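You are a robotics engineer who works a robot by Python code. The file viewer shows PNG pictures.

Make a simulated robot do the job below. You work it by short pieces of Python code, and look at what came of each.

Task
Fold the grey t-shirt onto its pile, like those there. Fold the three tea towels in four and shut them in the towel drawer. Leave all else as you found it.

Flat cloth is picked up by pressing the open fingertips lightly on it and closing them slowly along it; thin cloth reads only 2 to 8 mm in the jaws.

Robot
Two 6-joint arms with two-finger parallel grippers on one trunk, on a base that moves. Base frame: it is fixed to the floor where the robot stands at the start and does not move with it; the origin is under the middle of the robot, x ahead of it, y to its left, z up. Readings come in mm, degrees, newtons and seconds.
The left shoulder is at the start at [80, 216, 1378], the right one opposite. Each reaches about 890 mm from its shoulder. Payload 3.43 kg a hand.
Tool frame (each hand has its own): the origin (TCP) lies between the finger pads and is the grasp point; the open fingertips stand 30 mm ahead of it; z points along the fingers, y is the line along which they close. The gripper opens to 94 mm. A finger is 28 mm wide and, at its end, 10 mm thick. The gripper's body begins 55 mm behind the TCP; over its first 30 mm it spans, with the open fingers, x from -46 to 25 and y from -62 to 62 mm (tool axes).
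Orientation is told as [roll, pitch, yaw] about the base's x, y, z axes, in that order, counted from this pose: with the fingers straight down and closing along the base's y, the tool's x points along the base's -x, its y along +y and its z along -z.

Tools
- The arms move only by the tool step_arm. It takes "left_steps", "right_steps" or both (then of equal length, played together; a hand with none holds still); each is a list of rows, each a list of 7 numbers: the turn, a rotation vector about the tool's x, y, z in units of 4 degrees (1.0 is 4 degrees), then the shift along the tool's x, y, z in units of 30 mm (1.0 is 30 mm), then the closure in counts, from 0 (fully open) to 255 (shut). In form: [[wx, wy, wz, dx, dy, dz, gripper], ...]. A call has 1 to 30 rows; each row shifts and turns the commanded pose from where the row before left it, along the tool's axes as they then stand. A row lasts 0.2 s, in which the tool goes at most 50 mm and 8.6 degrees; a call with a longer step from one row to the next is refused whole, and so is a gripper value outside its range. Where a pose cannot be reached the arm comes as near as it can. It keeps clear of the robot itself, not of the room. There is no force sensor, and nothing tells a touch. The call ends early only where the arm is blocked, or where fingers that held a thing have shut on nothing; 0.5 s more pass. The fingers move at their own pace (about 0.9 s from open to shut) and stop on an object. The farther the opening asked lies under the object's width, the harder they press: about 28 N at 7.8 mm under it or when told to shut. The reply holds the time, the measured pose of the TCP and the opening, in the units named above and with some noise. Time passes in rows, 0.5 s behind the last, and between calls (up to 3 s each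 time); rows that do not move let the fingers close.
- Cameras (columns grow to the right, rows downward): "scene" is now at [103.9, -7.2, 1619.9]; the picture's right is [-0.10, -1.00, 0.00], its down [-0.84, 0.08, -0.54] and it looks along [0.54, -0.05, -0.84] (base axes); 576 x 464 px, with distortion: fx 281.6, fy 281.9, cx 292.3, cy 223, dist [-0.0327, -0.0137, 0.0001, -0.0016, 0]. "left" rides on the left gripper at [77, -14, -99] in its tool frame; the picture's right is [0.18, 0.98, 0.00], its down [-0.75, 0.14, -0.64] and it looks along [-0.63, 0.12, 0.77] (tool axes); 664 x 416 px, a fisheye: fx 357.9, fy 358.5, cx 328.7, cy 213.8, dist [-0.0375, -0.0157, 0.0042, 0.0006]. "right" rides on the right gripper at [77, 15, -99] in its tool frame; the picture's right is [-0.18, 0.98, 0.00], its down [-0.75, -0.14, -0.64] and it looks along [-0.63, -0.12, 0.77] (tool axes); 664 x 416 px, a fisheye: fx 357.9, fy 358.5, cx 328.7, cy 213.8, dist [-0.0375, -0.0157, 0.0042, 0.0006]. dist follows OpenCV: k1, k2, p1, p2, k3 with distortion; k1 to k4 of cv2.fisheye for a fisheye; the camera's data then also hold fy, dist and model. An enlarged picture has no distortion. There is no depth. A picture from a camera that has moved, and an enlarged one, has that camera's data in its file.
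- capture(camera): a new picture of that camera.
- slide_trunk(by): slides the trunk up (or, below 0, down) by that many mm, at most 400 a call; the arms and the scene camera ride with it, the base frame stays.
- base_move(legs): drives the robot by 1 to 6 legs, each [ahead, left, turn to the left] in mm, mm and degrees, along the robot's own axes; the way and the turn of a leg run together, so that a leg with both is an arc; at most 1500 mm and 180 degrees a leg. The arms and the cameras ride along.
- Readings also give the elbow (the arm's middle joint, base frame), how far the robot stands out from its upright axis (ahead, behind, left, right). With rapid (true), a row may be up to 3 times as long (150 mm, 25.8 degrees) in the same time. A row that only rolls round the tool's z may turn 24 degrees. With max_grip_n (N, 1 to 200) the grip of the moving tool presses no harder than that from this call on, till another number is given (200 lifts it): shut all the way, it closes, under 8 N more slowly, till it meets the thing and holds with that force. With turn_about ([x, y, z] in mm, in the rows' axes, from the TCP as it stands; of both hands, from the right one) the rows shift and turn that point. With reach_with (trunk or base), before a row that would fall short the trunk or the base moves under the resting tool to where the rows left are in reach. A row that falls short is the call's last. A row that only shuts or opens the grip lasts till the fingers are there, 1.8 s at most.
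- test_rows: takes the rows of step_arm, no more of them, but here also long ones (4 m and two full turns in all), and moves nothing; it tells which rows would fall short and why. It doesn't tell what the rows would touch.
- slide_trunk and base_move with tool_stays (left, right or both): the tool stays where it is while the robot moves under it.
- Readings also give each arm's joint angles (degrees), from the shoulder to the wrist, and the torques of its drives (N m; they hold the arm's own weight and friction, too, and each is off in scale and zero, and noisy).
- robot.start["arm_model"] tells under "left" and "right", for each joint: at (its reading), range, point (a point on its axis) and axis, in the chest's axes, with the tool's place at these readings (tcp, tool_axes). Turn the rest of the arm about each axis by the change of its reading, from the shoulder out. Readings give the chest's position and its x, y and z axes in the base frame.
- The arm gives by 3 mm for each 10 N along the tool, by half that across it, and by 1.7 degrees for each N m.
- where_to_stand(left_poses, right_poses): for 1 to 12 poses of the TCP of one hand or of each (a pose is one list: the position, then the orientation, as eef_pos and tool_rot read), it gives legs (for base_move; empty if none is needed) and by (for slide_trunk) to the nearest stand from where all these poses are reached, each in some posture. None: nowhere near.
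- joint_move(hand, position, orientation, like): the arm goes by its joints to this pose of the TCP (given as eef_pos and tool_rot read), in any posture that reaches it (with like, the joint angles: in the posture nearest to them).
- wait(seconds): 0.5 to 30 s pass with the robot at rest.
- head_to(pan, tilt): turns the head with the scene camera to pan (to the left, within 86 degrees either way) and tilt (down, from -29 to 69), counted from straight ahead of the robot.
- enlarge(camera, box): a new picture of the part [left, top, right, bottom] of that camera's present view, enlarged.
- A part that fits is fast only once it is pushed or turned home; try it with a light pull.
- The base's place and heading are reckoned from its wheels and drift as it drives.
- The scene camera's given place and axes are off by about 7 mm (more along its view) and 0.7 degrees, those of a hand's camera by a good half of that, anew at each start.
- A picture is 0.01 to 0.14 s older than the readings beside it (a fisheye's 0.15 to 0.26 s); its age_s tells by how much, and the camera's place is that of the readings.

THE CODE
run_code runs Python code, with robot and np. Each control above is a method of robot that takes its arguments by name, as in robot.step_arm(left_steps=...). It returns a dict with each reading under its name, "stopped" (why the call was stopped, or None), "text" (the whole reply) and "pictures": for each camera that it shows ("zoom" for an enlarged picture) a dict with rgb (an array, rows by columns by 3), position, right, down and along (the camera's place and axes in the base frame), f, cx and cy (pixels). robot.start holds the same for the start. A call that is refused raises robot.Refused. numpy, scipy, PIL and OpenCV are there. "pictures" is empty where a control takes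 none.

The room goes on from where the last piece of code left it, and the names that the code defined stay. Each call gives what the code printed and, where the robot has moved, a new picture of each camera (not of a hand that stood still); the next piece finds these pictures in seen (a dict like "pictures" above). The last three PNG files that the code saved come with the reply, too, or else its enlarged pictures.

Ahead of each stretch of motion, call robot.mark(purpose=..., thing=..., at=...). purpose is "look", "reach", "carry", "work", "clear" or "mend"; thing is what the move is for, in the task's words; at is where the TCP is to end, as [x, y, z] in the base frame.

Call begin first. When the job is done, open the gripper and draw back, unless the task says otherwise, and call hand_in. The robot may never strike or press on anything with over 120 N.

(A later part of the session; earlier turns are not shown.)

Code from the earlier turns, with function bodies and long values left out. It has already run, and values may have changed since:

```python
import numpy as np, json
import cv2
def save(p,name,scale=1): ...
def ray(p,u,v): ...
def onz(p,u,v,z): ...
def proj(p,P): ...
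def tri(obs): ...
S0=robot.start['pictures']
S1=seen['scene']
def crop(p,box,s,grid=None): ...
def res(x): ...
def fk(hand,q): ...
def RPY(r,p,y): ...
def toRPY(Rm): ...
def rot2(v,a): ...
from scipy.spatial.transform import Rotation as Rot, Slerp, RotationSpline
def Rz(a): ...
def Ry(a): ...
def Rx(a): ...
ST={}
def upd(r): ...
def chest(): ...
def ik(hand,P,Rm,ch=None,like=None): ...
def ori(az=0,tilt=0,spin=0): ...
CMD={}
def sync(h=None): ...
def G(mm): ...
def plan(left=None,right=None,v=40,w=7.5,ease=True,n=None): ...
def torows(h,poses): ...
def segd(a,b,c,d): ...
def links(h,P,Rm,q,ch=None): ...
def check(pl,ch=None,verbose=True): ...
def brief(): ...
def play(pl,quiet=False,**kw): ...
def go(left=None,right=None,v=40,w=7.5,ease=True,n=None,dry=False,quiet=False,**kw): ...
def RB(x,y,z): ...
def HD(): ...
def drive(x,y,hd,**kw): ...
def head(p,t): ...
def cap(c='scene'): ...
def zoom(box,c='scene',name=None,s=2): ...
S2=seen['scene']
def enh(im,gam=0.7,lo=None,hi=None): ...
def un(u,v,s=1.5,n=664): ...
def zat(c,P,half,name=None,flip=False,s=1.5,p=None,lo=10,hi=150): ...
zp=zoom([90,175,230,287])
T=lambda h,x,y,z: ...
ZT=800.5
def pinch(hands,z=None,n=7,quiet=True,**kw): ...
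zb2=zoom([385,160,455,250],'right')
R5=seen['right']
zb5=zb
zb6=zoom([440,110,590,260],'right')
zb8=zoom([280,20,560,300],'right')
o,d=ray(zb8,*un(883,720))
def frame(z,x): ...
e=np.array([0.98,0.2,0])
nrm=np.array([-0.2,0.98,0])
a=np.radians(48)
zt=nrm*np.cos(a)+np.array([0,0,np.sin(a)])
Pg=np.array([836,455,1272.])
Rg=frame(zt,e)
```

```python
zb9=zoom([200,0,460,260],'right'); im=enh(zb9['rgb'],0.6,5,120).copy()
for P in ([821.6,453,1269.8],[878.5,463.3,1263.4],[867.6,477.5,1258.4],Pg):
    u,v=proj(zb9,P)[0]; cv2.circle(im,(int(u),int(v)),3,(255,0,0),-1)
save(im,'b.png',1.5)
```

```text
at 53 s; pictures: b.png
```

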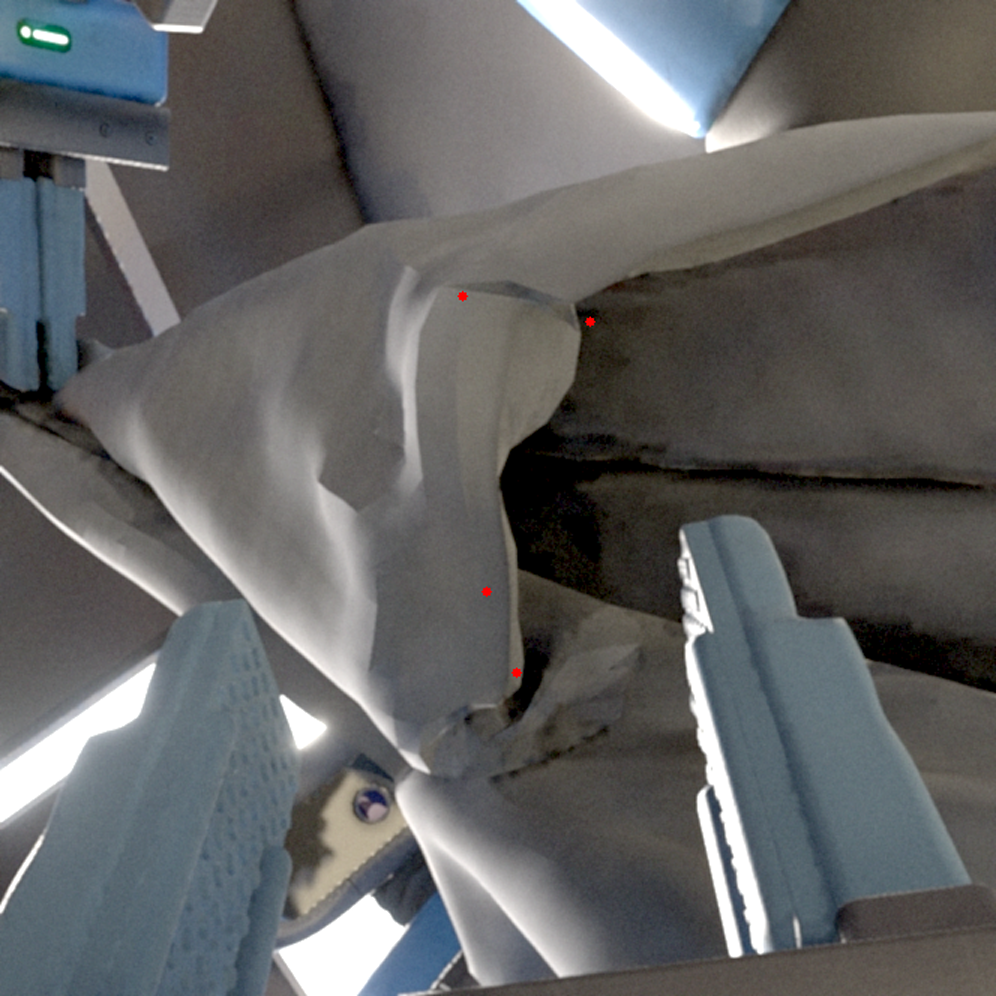

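```python
robot.mark(purpose='reach',thing='grey t-shirt second hem corner',at=Pg.tolist())
go(right=[(Pg+[-4,-1,2],Rg)],v=25,quiet=True)
pinch(['right'],n=4)
```

```text
pinch [('right', 6.7, [833.1, 455.8, 1273.6])]
at 62 s; pictures: scene, right
```

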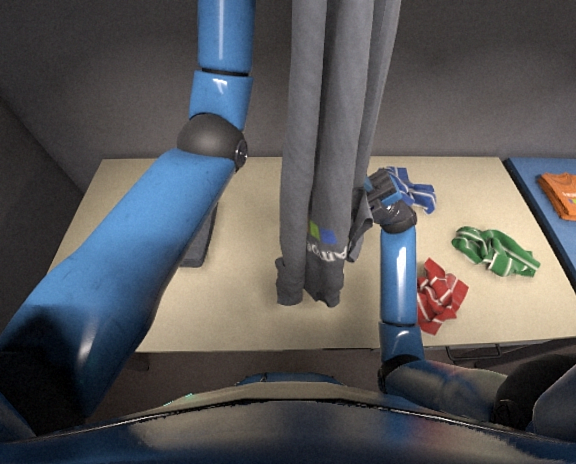

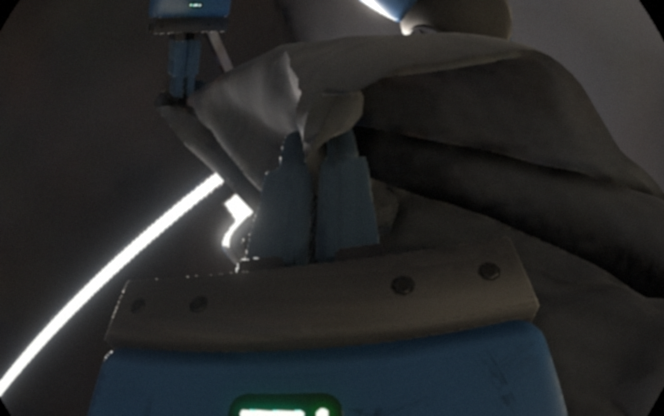

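```python
robot.mark(purpose='work',thing='grey t-shirt: spread it by the hem',at=[940,355,1570])
pl=go(left=[([870,600,1605],ori(-100,88,-100)),([925,715,1570],ori(-55,80,-55))],
   right=[([880,350,1390],Slerp([0,1],Rot.from_matrix([Rg,ori(60,82,60)]))(0.5).as_matrix()),([943,355,1570],ori(60,82,60))],dry=True,v=30,w=6.5)
print([round(np.linalg.norm(a[0]-b[0])) for a,b in zip(pl['left'],pl['right'])])
if check(pl,verbose=False):
    play(pl); upd(robot.wait(seconds=1)); head(0,40)
```

```text
left rows 17 margin 13.9 at 0 [ -15   77    0   77  133 -101  -18] jump 4
right rows 17 margin 15.0 at 9 [ 27  26   0 132  95 -70 -51] jump 12
arm-arm clearance 153 at 0
[359, 353, 347, 344, 341, 338, 336, 332, 328, 324, 322, 323, 327, 333, 343, 355, 360]
left [926.9, 717.1, 1569.2] [-1.5, -79.8, -53.4] open 4.5 err [ 1.9  2.1 -0.8] tq [0.56, 18.73, 0.01, 2.31, -0.19, 1.27, 0.15]
right [944.2, 357.4, 1569.6] [0.0, -81.7, 59.8] open 6.7 err [ 1.2  2.4 -0.4] tq [0.96, 14.71, -0.43, 0.46, -0.18, 1.02, -0.02]
t 66.4 base [396.3, 529.1, 2.9] chest z 1378.0 stopped None
at 69 s; pictures: scene, right, left
```

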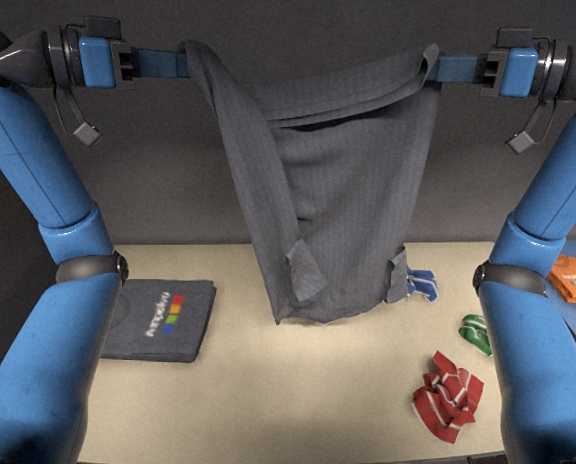

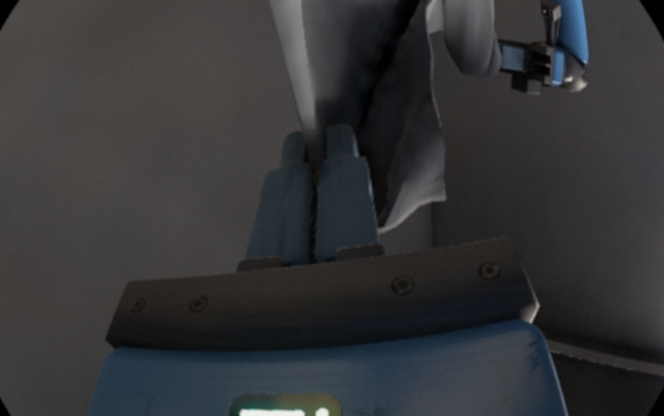

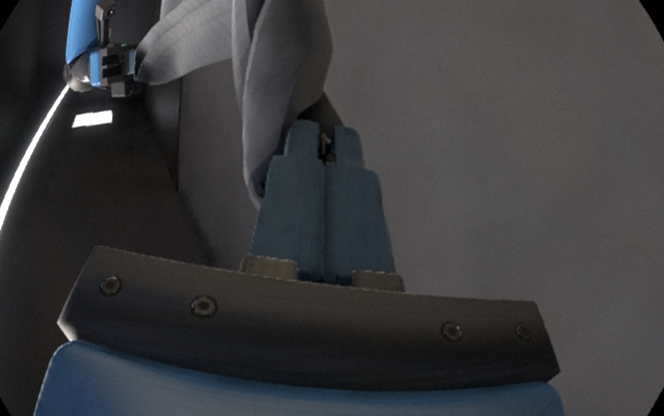

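```python
za=zoom([150,20,470,345]); save(enh(za['rgb'],0.8,10,130),'a.png',2)
zb=zoom([160,20,320,150]); save(enh(zb['rgb'],0.8,10,110),'b.png',1.6)
zc=zoom([320,20,480,150]); save(enh(zc['rgb'],0.8,10,110),'c.png',1.6)
```

```text
at 69 s; pictures: a.png, b.png, c.png
```

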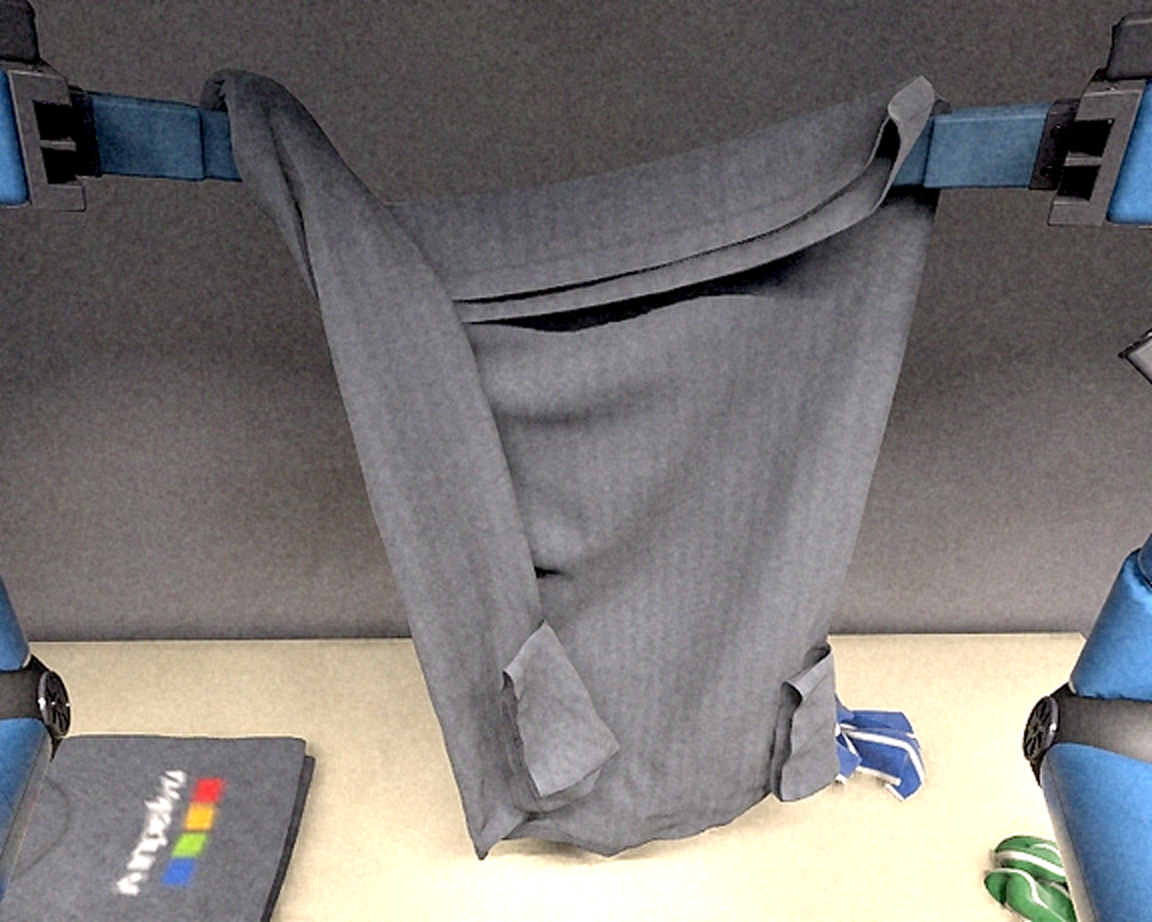

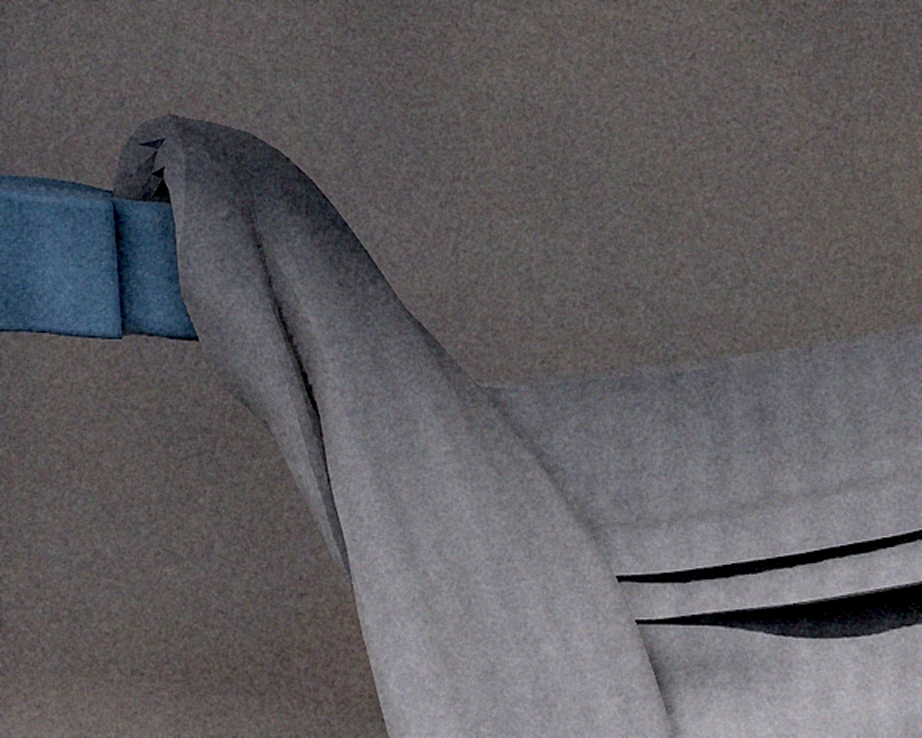

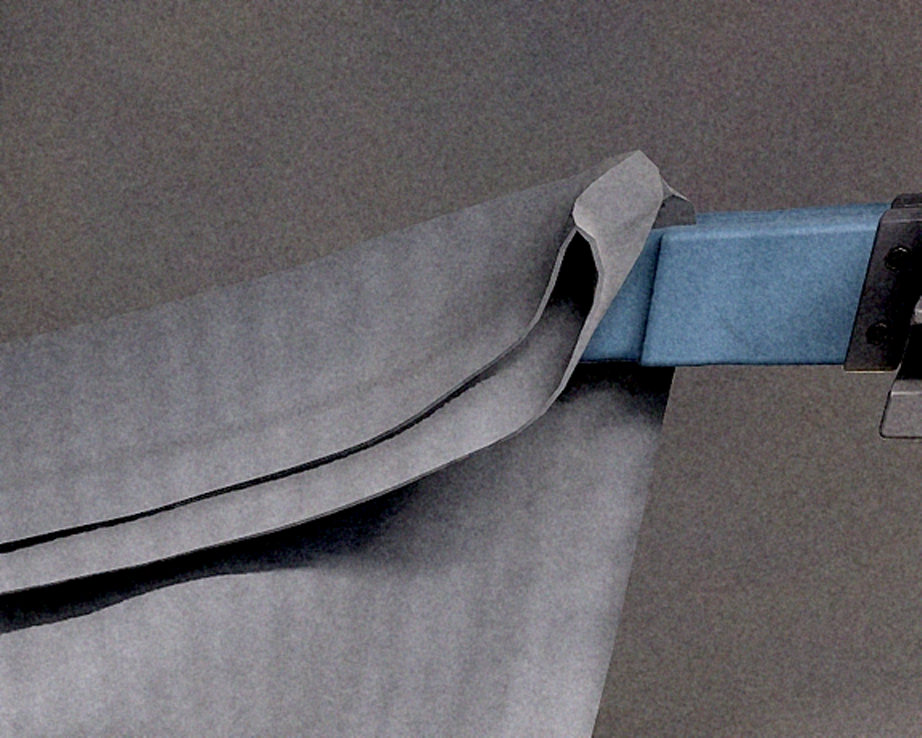

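```python
print(ST['left_joint angles'],ST['right_joint angles'])
robot.mark(purpose='work',thing='grey t-shirt: spread it by the hem',at=[920,755,1570])
RL=CMD['left'][1]
pl=go(left=[([922,735,1570],ori(-62,78,-62)@Rz(75)),([920,755,1570],ori(-68,76,-68)@Rz(150))],
   right=[([943,337,1570],None),([943,320,1570],ori(66,82,66))],dry=True,v=30,w=8)
if check(pl,verbose=False):
    play(pl); upd(robot.wait(seconds=0.6))
    za=zoom([110,20,500,350]); save(enh(za['rgb'],0.8,10,130),'a.png',2)
```

```text
[18.1, 69.6, 0.0, 113.8, 76.6, -100.9, 3.6] [24.0, 68.6, 0.0, 112.8, 81.0, -98.4, 1.4]
left rows 21 margin 10.6 at 20 [  24   73    0  101   93 -104 -156] jump 8
right rows 21 margin 16.8 at 0 [ 25  69   0 113  82 -98   1] jump 1
arm-arm clearance 289 at 0
left [921.9, 757.1, 1570.1] [63.2, 56.8, 179.1] open 4.5 err [1.9 2.1 0.1] tq [1.13, 19.85, 0.13, 2.8, 0.14, 1.05, 0.03]
right [944.7, 323.1, 1570.2] [0.9, -81.6, 64.9] open 6.7 err [1.7 3.1 0.2] tq [1.02, 15.52, -0.46, 0.87, -0.07, 0.98, 0.03]
t 74.2 base [396.3, 529.1, 2.9] chest z 1378.0 stopped None
at 76 s; pictures: scene, right, left, a.png
```

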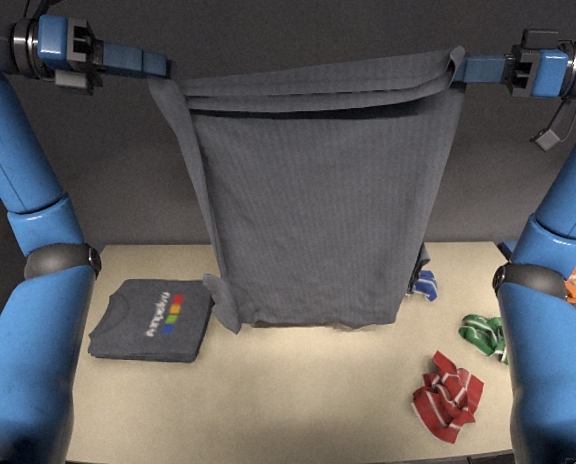

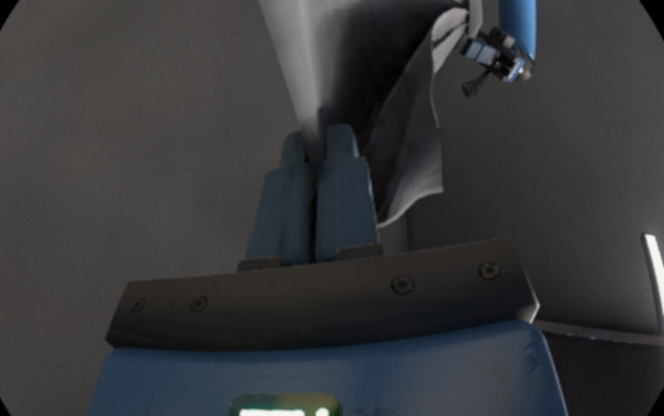

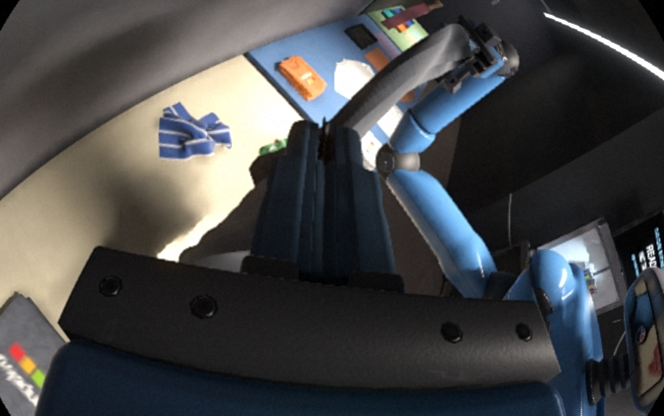

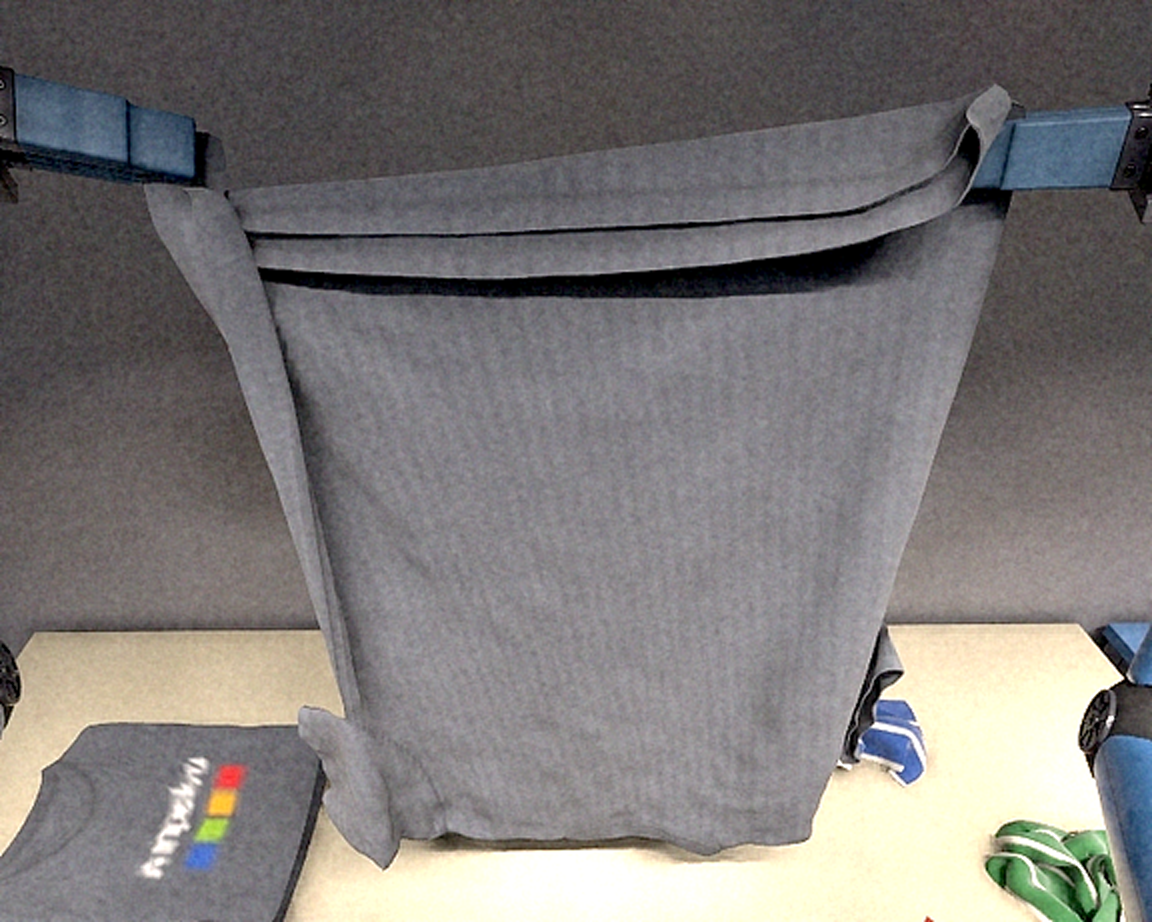

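```python
def onx(p,u,v,x):
    o,d=ray(p,u,v); return o+d*(x-o[0])/d[0]
for n,(u,v) in dict(shL=(400,840),shR=(810,840),col=(610,843),hemL=(228,192),hemR=(1005,200),apL=(345,715),apR=(885,628),slL=(385,867)).items(): print(n,onx(za,u/2,v/2,945).round())
for n,(u,v) in dict(fl=(18,350),bl=(104,159),br=(500,157),f=(400,348)).items(): print(n,onz(S2,u,v,ZT).round())
for n,(u,v) in dict(a=(95,690),b=(320,152),c=(1028,160),d=(905,697),n1=(82,571),n2=(205,280)).items(): print('pile',n,onz(zp,u/2,v/2,ZT+35).round())
for n,(u,v) in dict(low=(915,752),low2=(165,731),low3=(1060,215)).items(): print('pile',n,onz(zp,u/2,v/2,ZT+3).round())
S4=cap()
zz=zoom([390,330,500,460]); save(zz,'a.png',1.3)
print('red',[onz(S4,u,v,ZT+5).round() for u,v in[(413,402),(437,352),(450,443),(482,385)]])
```

```text
shL [945. 704. 900.]
shR [945. 273. 939.]
col [945. 477. 915.]
hemL [ 945.  722. 1545.]
hemR [ 945.  317. 1546.]
apL [ 945.  731. 1110.]
apR [ 945.  287. 1243.]
slL [945. 729. 840.]
fl [ 579. 1315.  800.]
bl [1336. 1377.  800.]
br [1442. -315.  800.]
f [657. 247. 801.]
pile a [ 860. 1156.  836.]
pile b [1130. 1173.  836.]
pile c [1142.  851.  835.]
pile d [873. 842. 836.]
pile n1 [ 911. 1185.  836.]
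pile n2 [1056. 1195.  836.]
pile low [865. 845. 804.]
pile low2 [ 858. 1146.  804.]
pile low3 [1136.  842.  803.]
red [array([790., 225., 806.]), array([932., 116., 806.]), array([696., 154., 806.]), array([837.,  15., 806.])]
at 76 s; pictures: a.png
```

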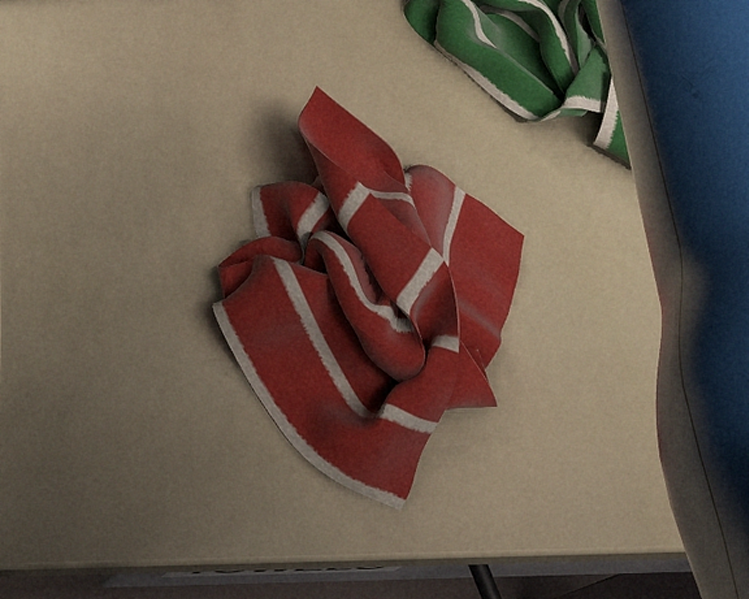

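```python
a=crop(S0['scene'],[240,350,370,400],8); b=crop(S1,[225,405,355,464],8); c=crop(S2,[225,355,355,400],8)
save(enh(np.vstack([a,b,c]),0.6,0,120),'a.png')
save(enh(np.vstack([R5['rgb'],seen['left']['rgb']]),0.6)[::-1,::-1],'b.png',1.3)
```

```text
at 76 s; pictures: a.png, b.png
```

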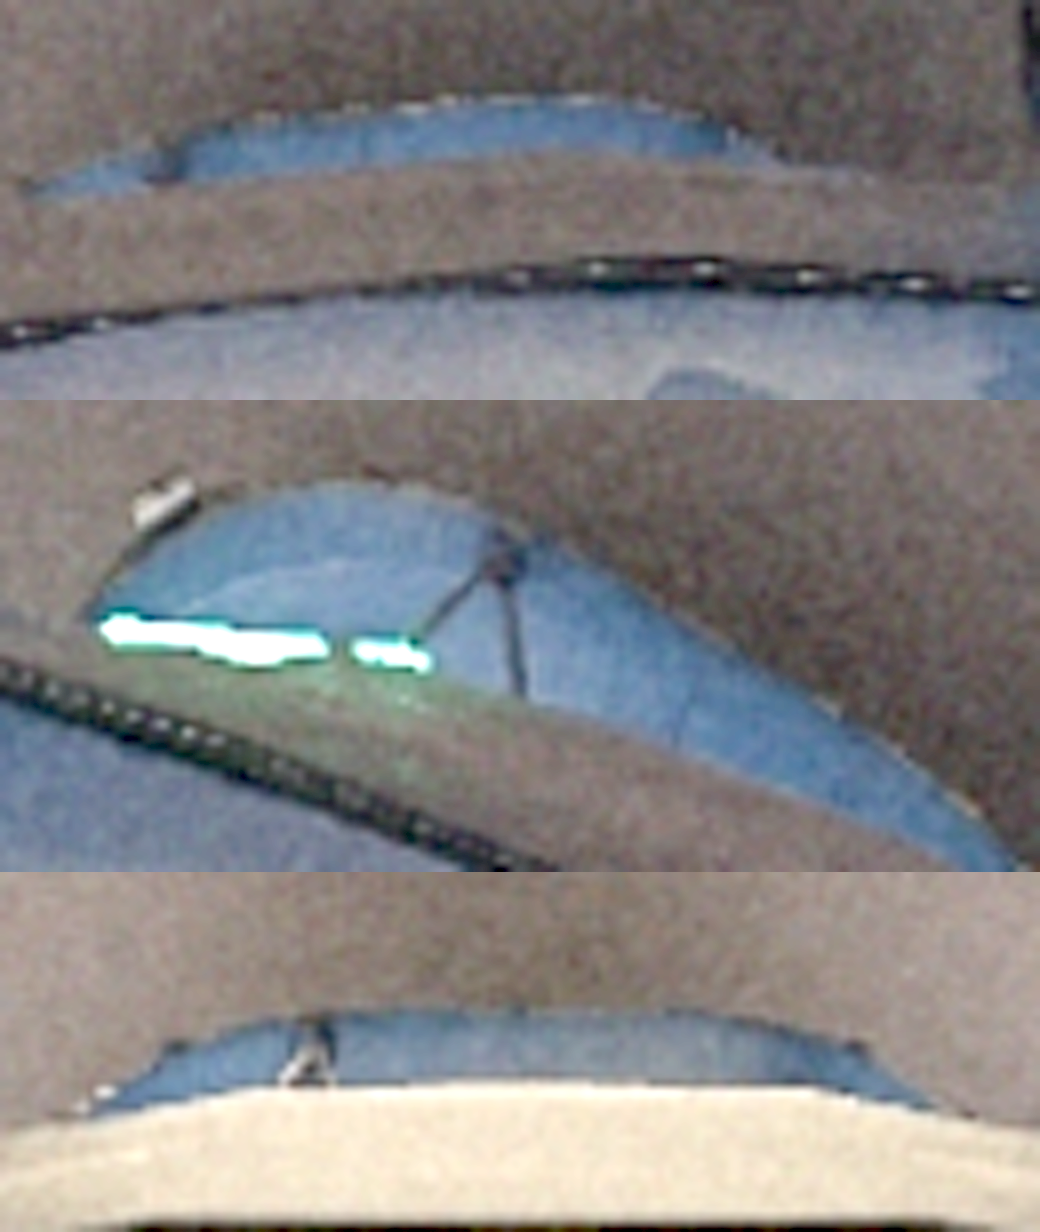

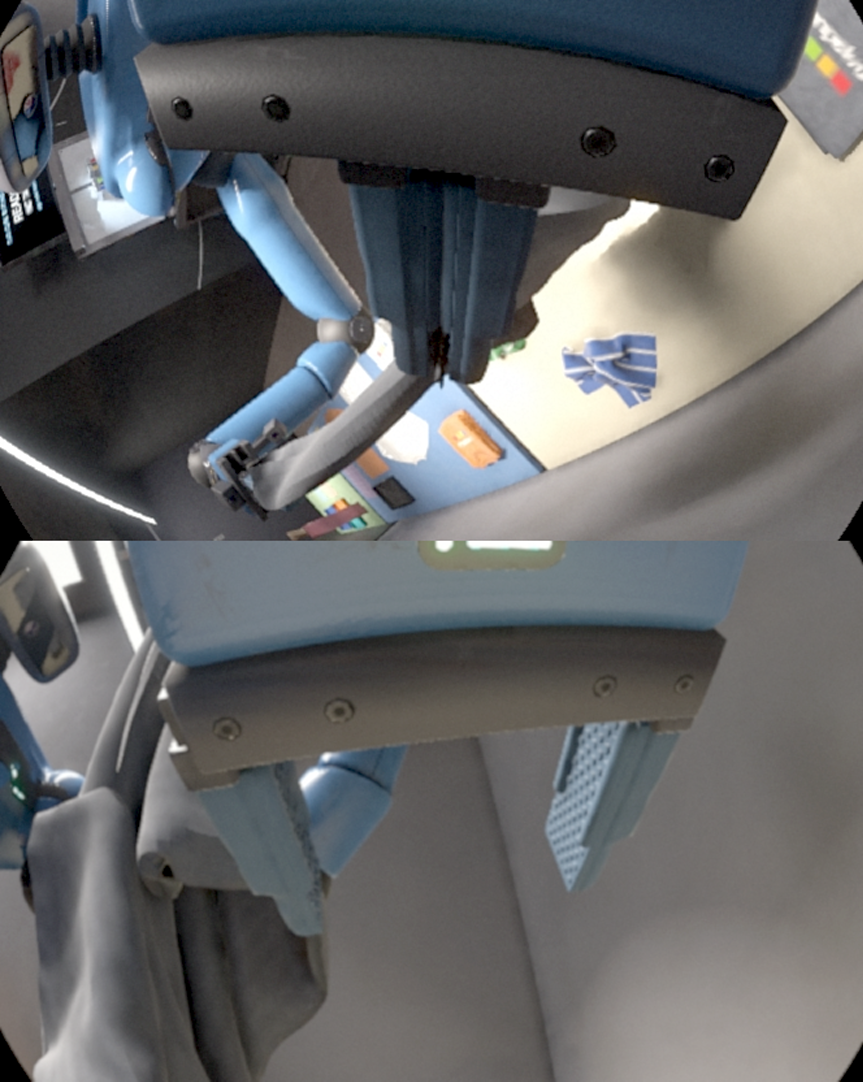

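```python
TA=4.0; TO=np.array([655.,243.,0])
def TB(u,v,z=None): 
    p=TO+Rz(TA)@np.array([u,v,0.]); p[2]=ZT if z is None else z; return p
def BT(P): 
    p=Rz(-TA)@(np.array(P,float)-TO); return p
robot.mark(purpose='carry',thing='grey t-shirt: lay it out face down',at=TB(0,490,1530).round().tolist())
b=TB(-470,285); drive(b[0],b[1],4.0)
print(BT(CMD['left'][0]),BT(CMD['right'][0]))
pl=go(left=[(TB(-5,485,1545),ori(-62,76,-62)@Rz(150))],right=[(TB(-5,85,1545),ori(62,82,62))],dry=True,v=20)
if check(pl,verbose=False):
    play(pl); upd(robot.wait(seconds=1))
```

```text
left [680.6, 730.6, 1571.3] [63.3, 57.1, -179.8] open 4.5 err [0. 0. 0.] tq [1.08, 19.42, -0.07, 2.8, 0.02, 1.04, 0.06]
right [709.9, 296.8, 1571.5] [-1.1, -81.8, 68.3] open 6.7 err [0. 0. 0.] tq [1.14, 15.15, -0.34, 0.92, -0.12, 0.94, 0.05]
t 78.1 base [163.1, 492.5, 4.0] chest z 1378.1 stopped None
[  59.55089628  484.62646518 1571.3       ] [  58.51916465   49.8393155  1571.5       ]
left rows 6 margin 10.5 at 0 [  24   72    0  102   93 -104 -155] jump 4
right rows 6 margin 16.5 at 5 [ 29  64   0 126  88 -99  10] jump 4
arm-arm clearance 325 at 5
left [619.8, 727.5, 1543.9] [63.2, 56.9, -174.9] open 4.5 err [ 3.6  1.  -1.1] tq [0.38, 18.45, 0.11, 1.26, -0.05, 0.98, -0.02]
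right [647.7, 328.1, 1543.8] [0.0, -81.9, 62.1] open 6.7 err [ 3.6  0.7 -1.2] tq [1.41, 13.73, -0.62, -0.39, -0.23, 0.95, 0.06]
t 80.1 base [163.5, 492.6, 4.0] chest z 1378.0 stopped None
at 82 s; pictures: scene, right, left
```

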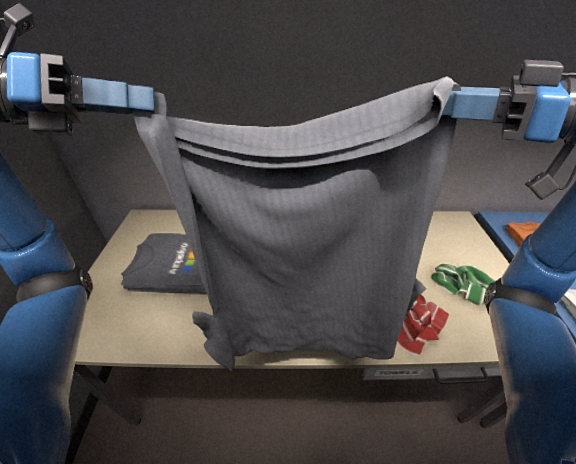

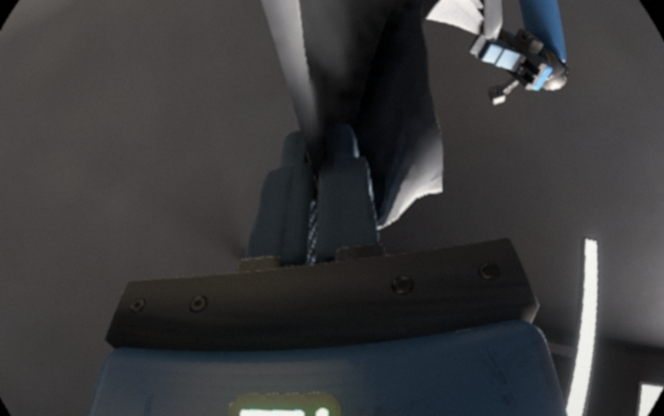

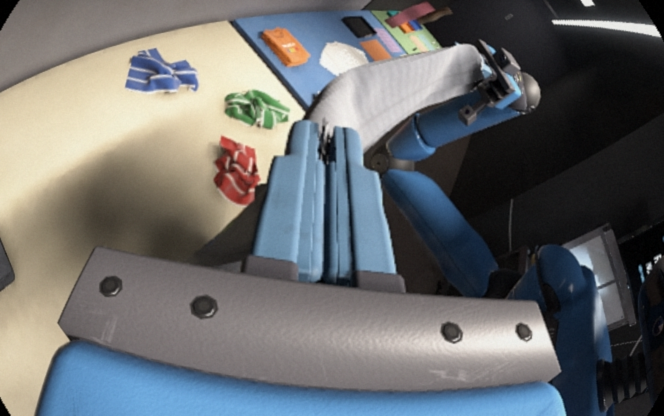

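```python
robot.mark(purpose='carry',thing='grey t-shirt: lay it out face down',at=TB(0,480,1520).round().tolist())
pl=go(left=[(TB(0,480,1525),ori(-60,78,-60)@Rz(150))],right=[(TB(0,100,1525),ori(22,88,22))],dry=True,v=20,w=8)
if check(pl,verbose=False):
    play(pl); upd(robot.wait(seconds=0.6))
```

```text
left rows 7 margin 11.7 at 0 [  28   67    0  119   96 -103 -143] jump 1
right rows 7 margin -4.9 at 6 [   9   62    0  149   32 -120   16] jump 13
arm-arm clearance 301 at 6
at 82 s; pictures: none, as the robot has not moved
```

```python
pl=go(left=[(TB(10,480,1520),ori(-60,78,-60)@Rz(150))],right=[(TB(15,100,1520),ori(27,94,27))],dry=True,v=20,w=8)
if check(pl,verbose=False):
    play(pl); upd(robot.wait(seconds=0.6))
```

```text
left rows 6 margin 11.7 at 0 [  28   67    0  119   95 -103 -144] jump 1
right rows 6 margin -1.4 at 5 [  13   55    0  148   37 -105   14] jump 13
arm-arm clearance 307 at 5
at 82 s; pictures: none, as the robot has not moved
```

```python
pl=go(left=[(TB(25,480,1520),ori(-60,78,-60)@Rz(150))],right=[(TB(28,100,1520),ori(27,92,27))],dry=True,v=20,w=8)
if check(pl,verbose=False):
    play(pl); upd(robot.wait(seconds=0.6))
```

```text
left rows 6 margin 11.7 at 0 [  28   67    0  119   95 -103 -144] jump 1
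right rows 6 margin 1.2 at 5 [  12   56    0  146   36 -105   12] jump 13
arm-arm clearance 308 at 5
left [649.6, 725.4, 1518.4] [66.8, 57.7, -170.0] open 4.5 err [ 3.1  1.8 -1.6] tq [1.33, 18.55, 0.02, 2.27, 0.11, 1.08, 0.06]
right [679.2, 345.9, 1518.9] [177.6, -88.1, -150.5] open 6.7 err [ 3.2  1.2 -1.1] tq [0.98, 12.54, -0.76, -0.32, -0.25, 0.95, 0.08]
t 85.1 base [163.5, 492.6, 4.0] chest z 1378.0 stopped None
at 86 s; pictures: scene, right, left
```

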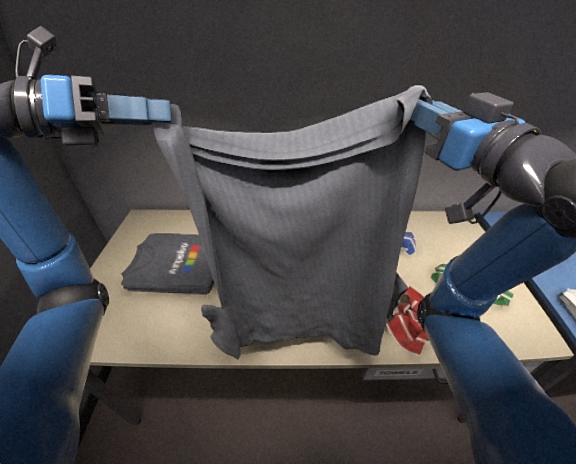

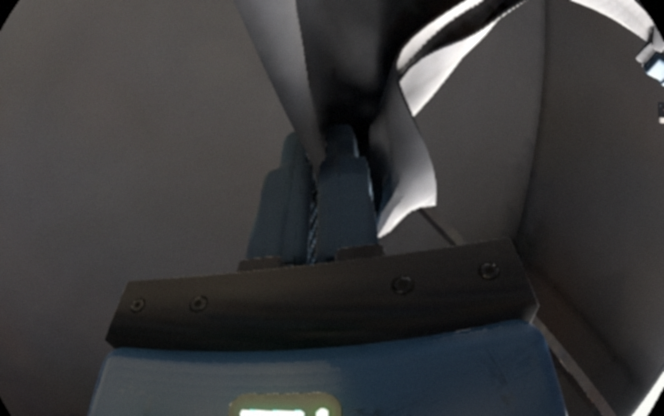

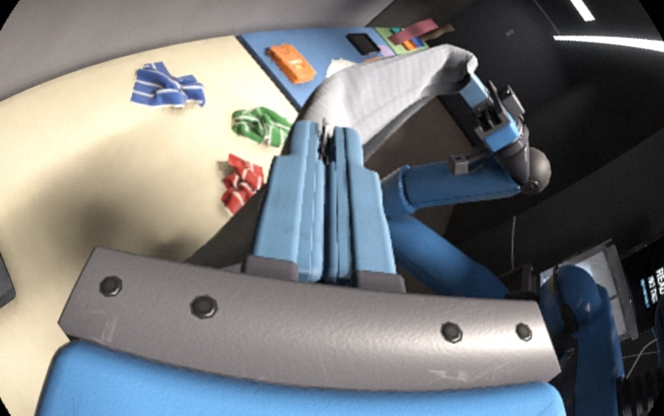

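```python
robot.mark(purpose='carry',thing='grey t-shirt: lay it out face down',at=TB(320,500,1150).round().tolist())
Lo=lambda y,t: ori(y,t,y)@Rz(150)
Ro=lambda y,t: ori(y,t,y)
pl=go(left=[(TB(0,480,1480),Lo(-60,78)),(TB(60,490,1405),Lo(-58,76)),(TB(320,500,1150),Lo(-50,62))],
   right=[(TB(0,60,1480),Ro(45,88)),(TB(60,62,1405),Ro(50,84)),(TB(320,68,1150),Ro(48,64))],dry=True,v=28,w=7)
if check(pl,verbose=False):
    play(pl)
```

```text
left rows 21 margin -8.0 at 10 [  21   42    0  108   73 -101  180] jump 356
right rows 21 margin 1.0 at 0 [  16   55    0  146   43 -104   14] jump 15
arm-arm clearance 319 at 0
at 86 s; pictures: none, as the robot has not moved
```

```python
Lo=lambda y,t,r=150: ori(y,t,y)@Rz(r)
pl=go(left=[(TB(0,480,1480),Lo(-60,78)),(TB(60,490,1405),Lo(-58,76,142)),(TB(320,500,1150),Lo(-45,62,125))],
   right=[(TB(0,60,1480),Ro(45,88)),(TB(60,62,1405),Ro(50,84)),(TB(320,68,1150),Ro(48,64))],dry=True,v=28,w=7)
if check(pl,verbose=False):
    play(pl); head(0,52)
```

```text
left rows 21 margin -7.5 at 18 [ 14  46   0  71  54 -82 179] jump 358
right rows 21 margin 1.0 at 0 [  16   55    0  146   43 -104   14] jump 15
arm-arm clearance 319 at 0
at 86 s; pictures: none, as the robot has not moved
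```

```python
for P,y,t in((TB(60,490,1405),-58,76),(TB(190,495,1280),-52,68),(TB(320,500,1150),-45,62),(TB(320,500,1150),-30,62),(TB(320,500,1150),-30,75)):
    print(y,t,ik('left',P,Lo(y,t,0))[0].round())
c=TB(-205,285,1180); ch=(c,Rz(4))
for P,y,t in((TB(320,500,1150),-45,62),(TB(320,500,1150),-30,75),(TB(480,500,990),-30,55),(TB(635,500,838),-25,45),(TB(635,500,838),-10,45),(TB(635,340,838),0,45)):
    print(y,t,ik('left',P,Lo(y,t,0),ch))
```

```text
-58 76 [  25.   46.    0.  120.   83. -103.  -14.]
-52 68 [ 18.  42.   0.  98.  64. -97. -38.]
-45 62 [ 13.  50.   0.  61.  53. -77. -58.]
-30 62 [ 10.  43.   0.  74.  41. -69. -42.]
-30 75 [ 11.  38.   0.  74.  54. -58. -51.]
-45 62 (array([  22.61133209,   42.34262717,    0.        ,  129.38134599,
         67.72462857, -115.11835359,   -8.6766813 ]), np.float64(-0.11835358842807864))
-30 75 (array([  21.39144435,   32.12215224,    0.        ,  140.41537674,
         54.00116345, -100.68298009,   -6.24503135]), np.float64(6.584623256773142))
-30 55 (array([ 11.32016167,  33.80803285,   0.        , 103.38276225,
        35.64116428, -91.68321969, -28.90816007]), np.float64(23.31678030504912))
-25 45 (array([  6.27636304,  55.04302254,   0.        ,  38.00445165,
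        28.99739137, -57.39417696, -43.20404064]), np.float64(8.419229781988008))
-10 45 (array([  3.18382189,  49.87631883,   0.        ,  48.18106298,
        14.72636551, -55.26633273, -20.85158508]), np.float64(16.40142646956491))
0 45 (array([-13.73493344,  53.81585423,   0.        ,  40.44755231,
        -8.97593532, -50.02683877,  12.71105873]), np.float64(10.098881177371709))
at 86 s; pictures: none, as the robot has not moved
```

```python
pl=go(left=[(TB(0,480,1480),Lo(-60,78)),(TB(60,490,1405),Lo(-56,76,142)),(TB(320,498,1150),Lo(-34,62,120))],
   right=[(TB(0,60,1480),Ro(45,88)),(TB(60,62,1405),Ro(50,84)),(TB(320,78,1150),Ro(45,64))],dry=True,v=28,w=7)
if check(pl,verbose=False):
    play(pl)
```

```text
left rows 21 margin 6.1 at 18 [  12   41    0   80   47  -76 -166] jump 6
right rows 21 margin 1.0 at 0 [  16   55    0  146   43 -104   14] jump 15
arm-arm clearance 319 at 0
left [942.3, 762.7, 1149.0] [58.5, 26.1, -139.1] open 4.5 err [ 2.8  0.6 -1. ] tq [1.26, 21.02, -0.04, 9.09, 0.69, 0.68, 0.12]
right [972.0, 343.9, 1148.6] [0.1, -63.8, 45.0] open 6.7 err [ 3.2  0.8 -1.4] tq [1.37, 17.33, -0.67, 4.87, 0.5, 0.52, 0.03]
t 92.7 base [163.5, 492.6, 4.0] chest z 1378.0 stopped None
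at 93 s; pictures: scene, right, left
```

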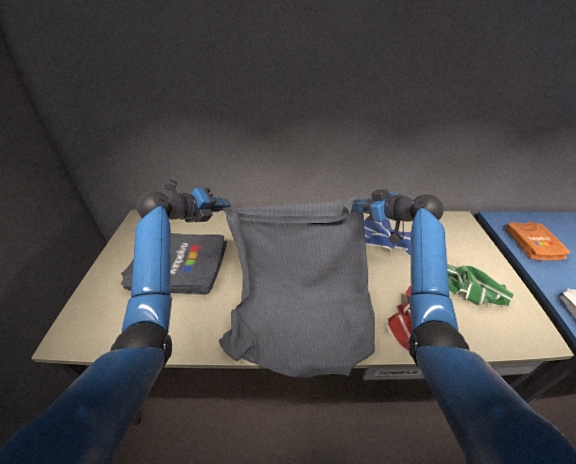

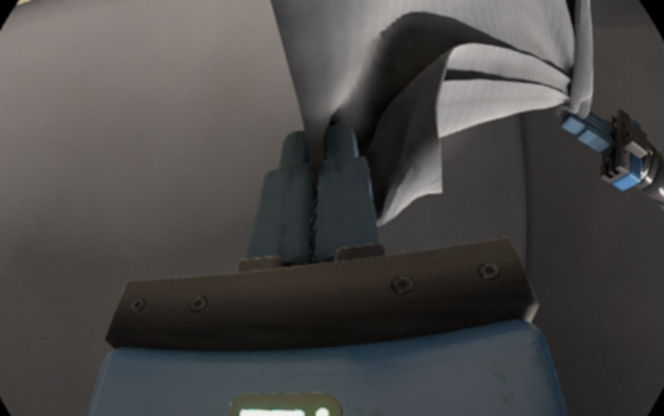

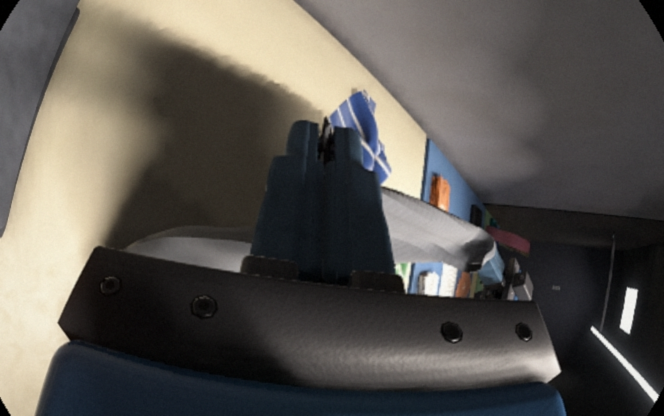

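```python
for zc_ in(1378,1300,1200):
    ch=(TB(-215,285,zc_),Rz(4))
    print(zc_,[ (ik(h,CMD[h][0],CMD[h][1],ch)[0].round(),round(ik(h,CMD[h][0],CMD[h][1],ch)[1])) for h in('left','right')])
print(BT(chest()[0]))
ch=(TB(-215,285,1200),Rz(4))
print(ik('left',TB(640,495,840),Lo(-20,45,125),ch),ik('right',TB(640,80,840),Ro(25,42),ch))
```

```text
1378 [(array([  19.,   10.,    0.,  130.,   48.,  -93., -153.]), 17), (array([ 20.,  10.,   0., 129.,  52., -92., -35.]), 18)]
1300 [(array([  19.,   21.,    0.,  134.,   50., -103., -141.]), 12), (array([  20.,   20.,    0.,  133.,   53., -101.,  -24.]), 14)]
1200 [(array([  19.,   38.,    0.,  134.,   54., -114., -127.]), 1), (array([  20.,   37.,    0.,  134.,   57., -111.,   -9.]), 4)]
[-473.85629801  285.24939761 1378.        ]
(array([   4.74473003,   59.93694203,    0.        ,   24.82035406,
         27.70755031,  -47.00074426, -165.90449467]), np.float64(1.9759385909623006)) (array([  3.40925146,  61.264979  ,   0.        ,  23.42781251,
        22.02356965, -47.51109936, -33.91816958]), np.float64(1.5557971824046604))
at 93 s; pictures: none, as the robot has not moved
```

```python
robot.mark(purpose='carry',thing='grey t-shirt: lay it out face down',at=TB(635,495,842).round().tolist())
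b=TB(-212,285); drive(b[0],b[1],4.0,tool_stays='both'); print(BT(chest()[0]),ST['stands out'])
go(left=[(TB(470,498,1010),Lo(-28,55,122))],right=[(TB(470,78,1010),Ro(35,54))],v=30)
upd(robot.slide_trunk(by=-220,tool_stays='both')); sync(); brief(); print(ST['left_elbow'],ST['right_elbow'])
head(0,56)
```

```text
left [936.9, 761.2, 1148.7] [58.5, 26.1, -139.3] open 4.5 err [0. 0. 0.] tq [0.9, 11.32, -0.03, 7.26, 0.47, 0.75, 0.13]
right [964.6, 341.8, 1148.9] [0.2, -63.8, 44.8] open 6.7 err [0. 0. 0.] tq [1.13, 8.82, -0.54, 3.77, 0.38, 0.66, 0.01]
t 99.0 base [416.4, 510.5, 3.9] chest z 1378.0 stopped None
[-219.43497416  286.70540998 1378.        ] [570.0, 360.0, 380.0, 390.0]
left rows 9 margin 7.1 at 8 [  11   21    0   89   36  -68 -165] jump 6
right rows 9 margin 20.5 at 0 [ 19  10   0 127  50 -91 -36] jump 6
arm-arm clearance 337 at 8
left [1089.0, 772.5, 1009.9] [50.5, 26.1, -137.8] open 4.5 err [-0.1 -0.1 -0.1] tq [1.72, 15.25, 0.11, 9.14, 0.4, 0.58, 0.11]
right [1118.5, 353.9, 1009.7] [0.2, -54.0, 34.8] open 6.7 err [ 0.1  0.3 -0.3] tq [1.42, 12.33, -0.44, 5.06, 0.17, 0.68, 0.05]
t 101.5 base [416.4, 510.5, 3.9] chest z 1378.0 stopped None
left [1089.4, 772.5, 1010.1] [50.5, 26.0, -137.9] open 4.5 err [0. 0. 0.] tq [1.08, 18.38, 0.03, 6.88, 0.13, 0.82, 0.08]
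right [1119.2, 353.9, 1010.4] [0.2, -54.0, 34.8] open 6.7 err [0. 0. 0.] tq [1.84, 14.33, -0.38, 3.44, 0.05, 0.75, -0.04]
t 105.7 base [416.3, 510.5, 3.9] chest z 1158.4 stopped None
[727.0, 797.0, 896.0] [765.0, 280.0, 899.0]
at 107 s; pictures: scene, right, left
```

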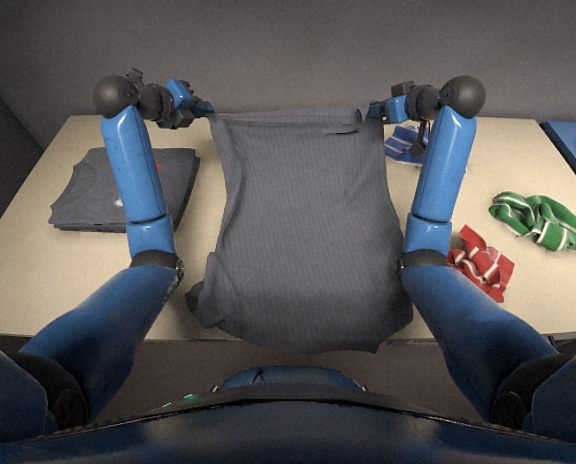

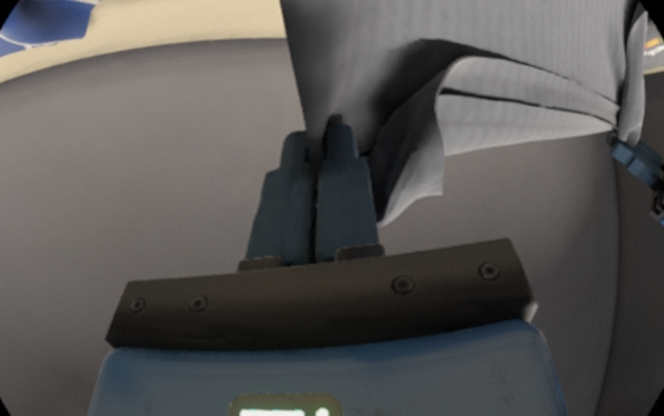

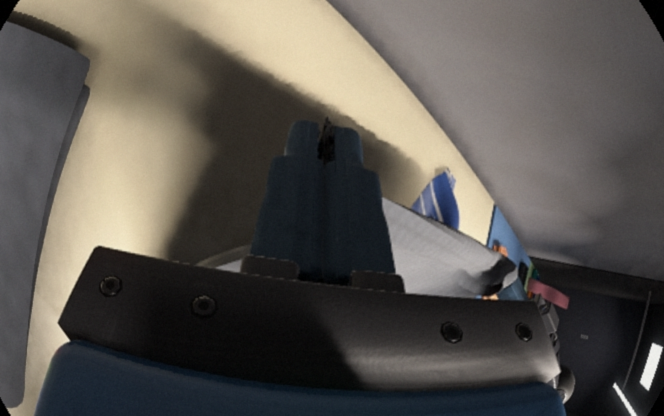

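```python
pl=go(left=[(TB(570,500,915),Lo(-25,50,124)),(TB(638,500,845),Lo(-22,47,126))],right=[(TB(570,78,915),Ro(30,47)),(TB(638,76,842),Ro(26,42))],v=25,dry=True)
if check(pl,verbose=False):
    play(pl)
```

```text
left rows 11 margin 6.8 at 10 [   6   57    0   37   28  -56 -165] jump 11
right rows 11 margin 5.5 at 10 [  4  60   0  33  21 -56 -32] jump 12
arm-arm clearance 316 at 10
left [1255.9, 786.9, 844.2] [41.1, 25.2, -138.2] open 4.5 err [-0.7  0.6 -0.8] tq [2.13, 23.63, 0.07, 9.28, 0.04, 0.58, 0.09]
right [1285.1, 363.0, 842.0] [-0.3, -41.9, 26.4] open 6.7 err [-1.  -0.3 -0. ] tq [2.79, 18.98, -0.85, 4.95, -0.03, 0.54, 0.02]
t 109.9 base [416.3, 510.5, 3.9] chest z 1158.3 stopped None
at 110 s; pictures: scene, right, left
```

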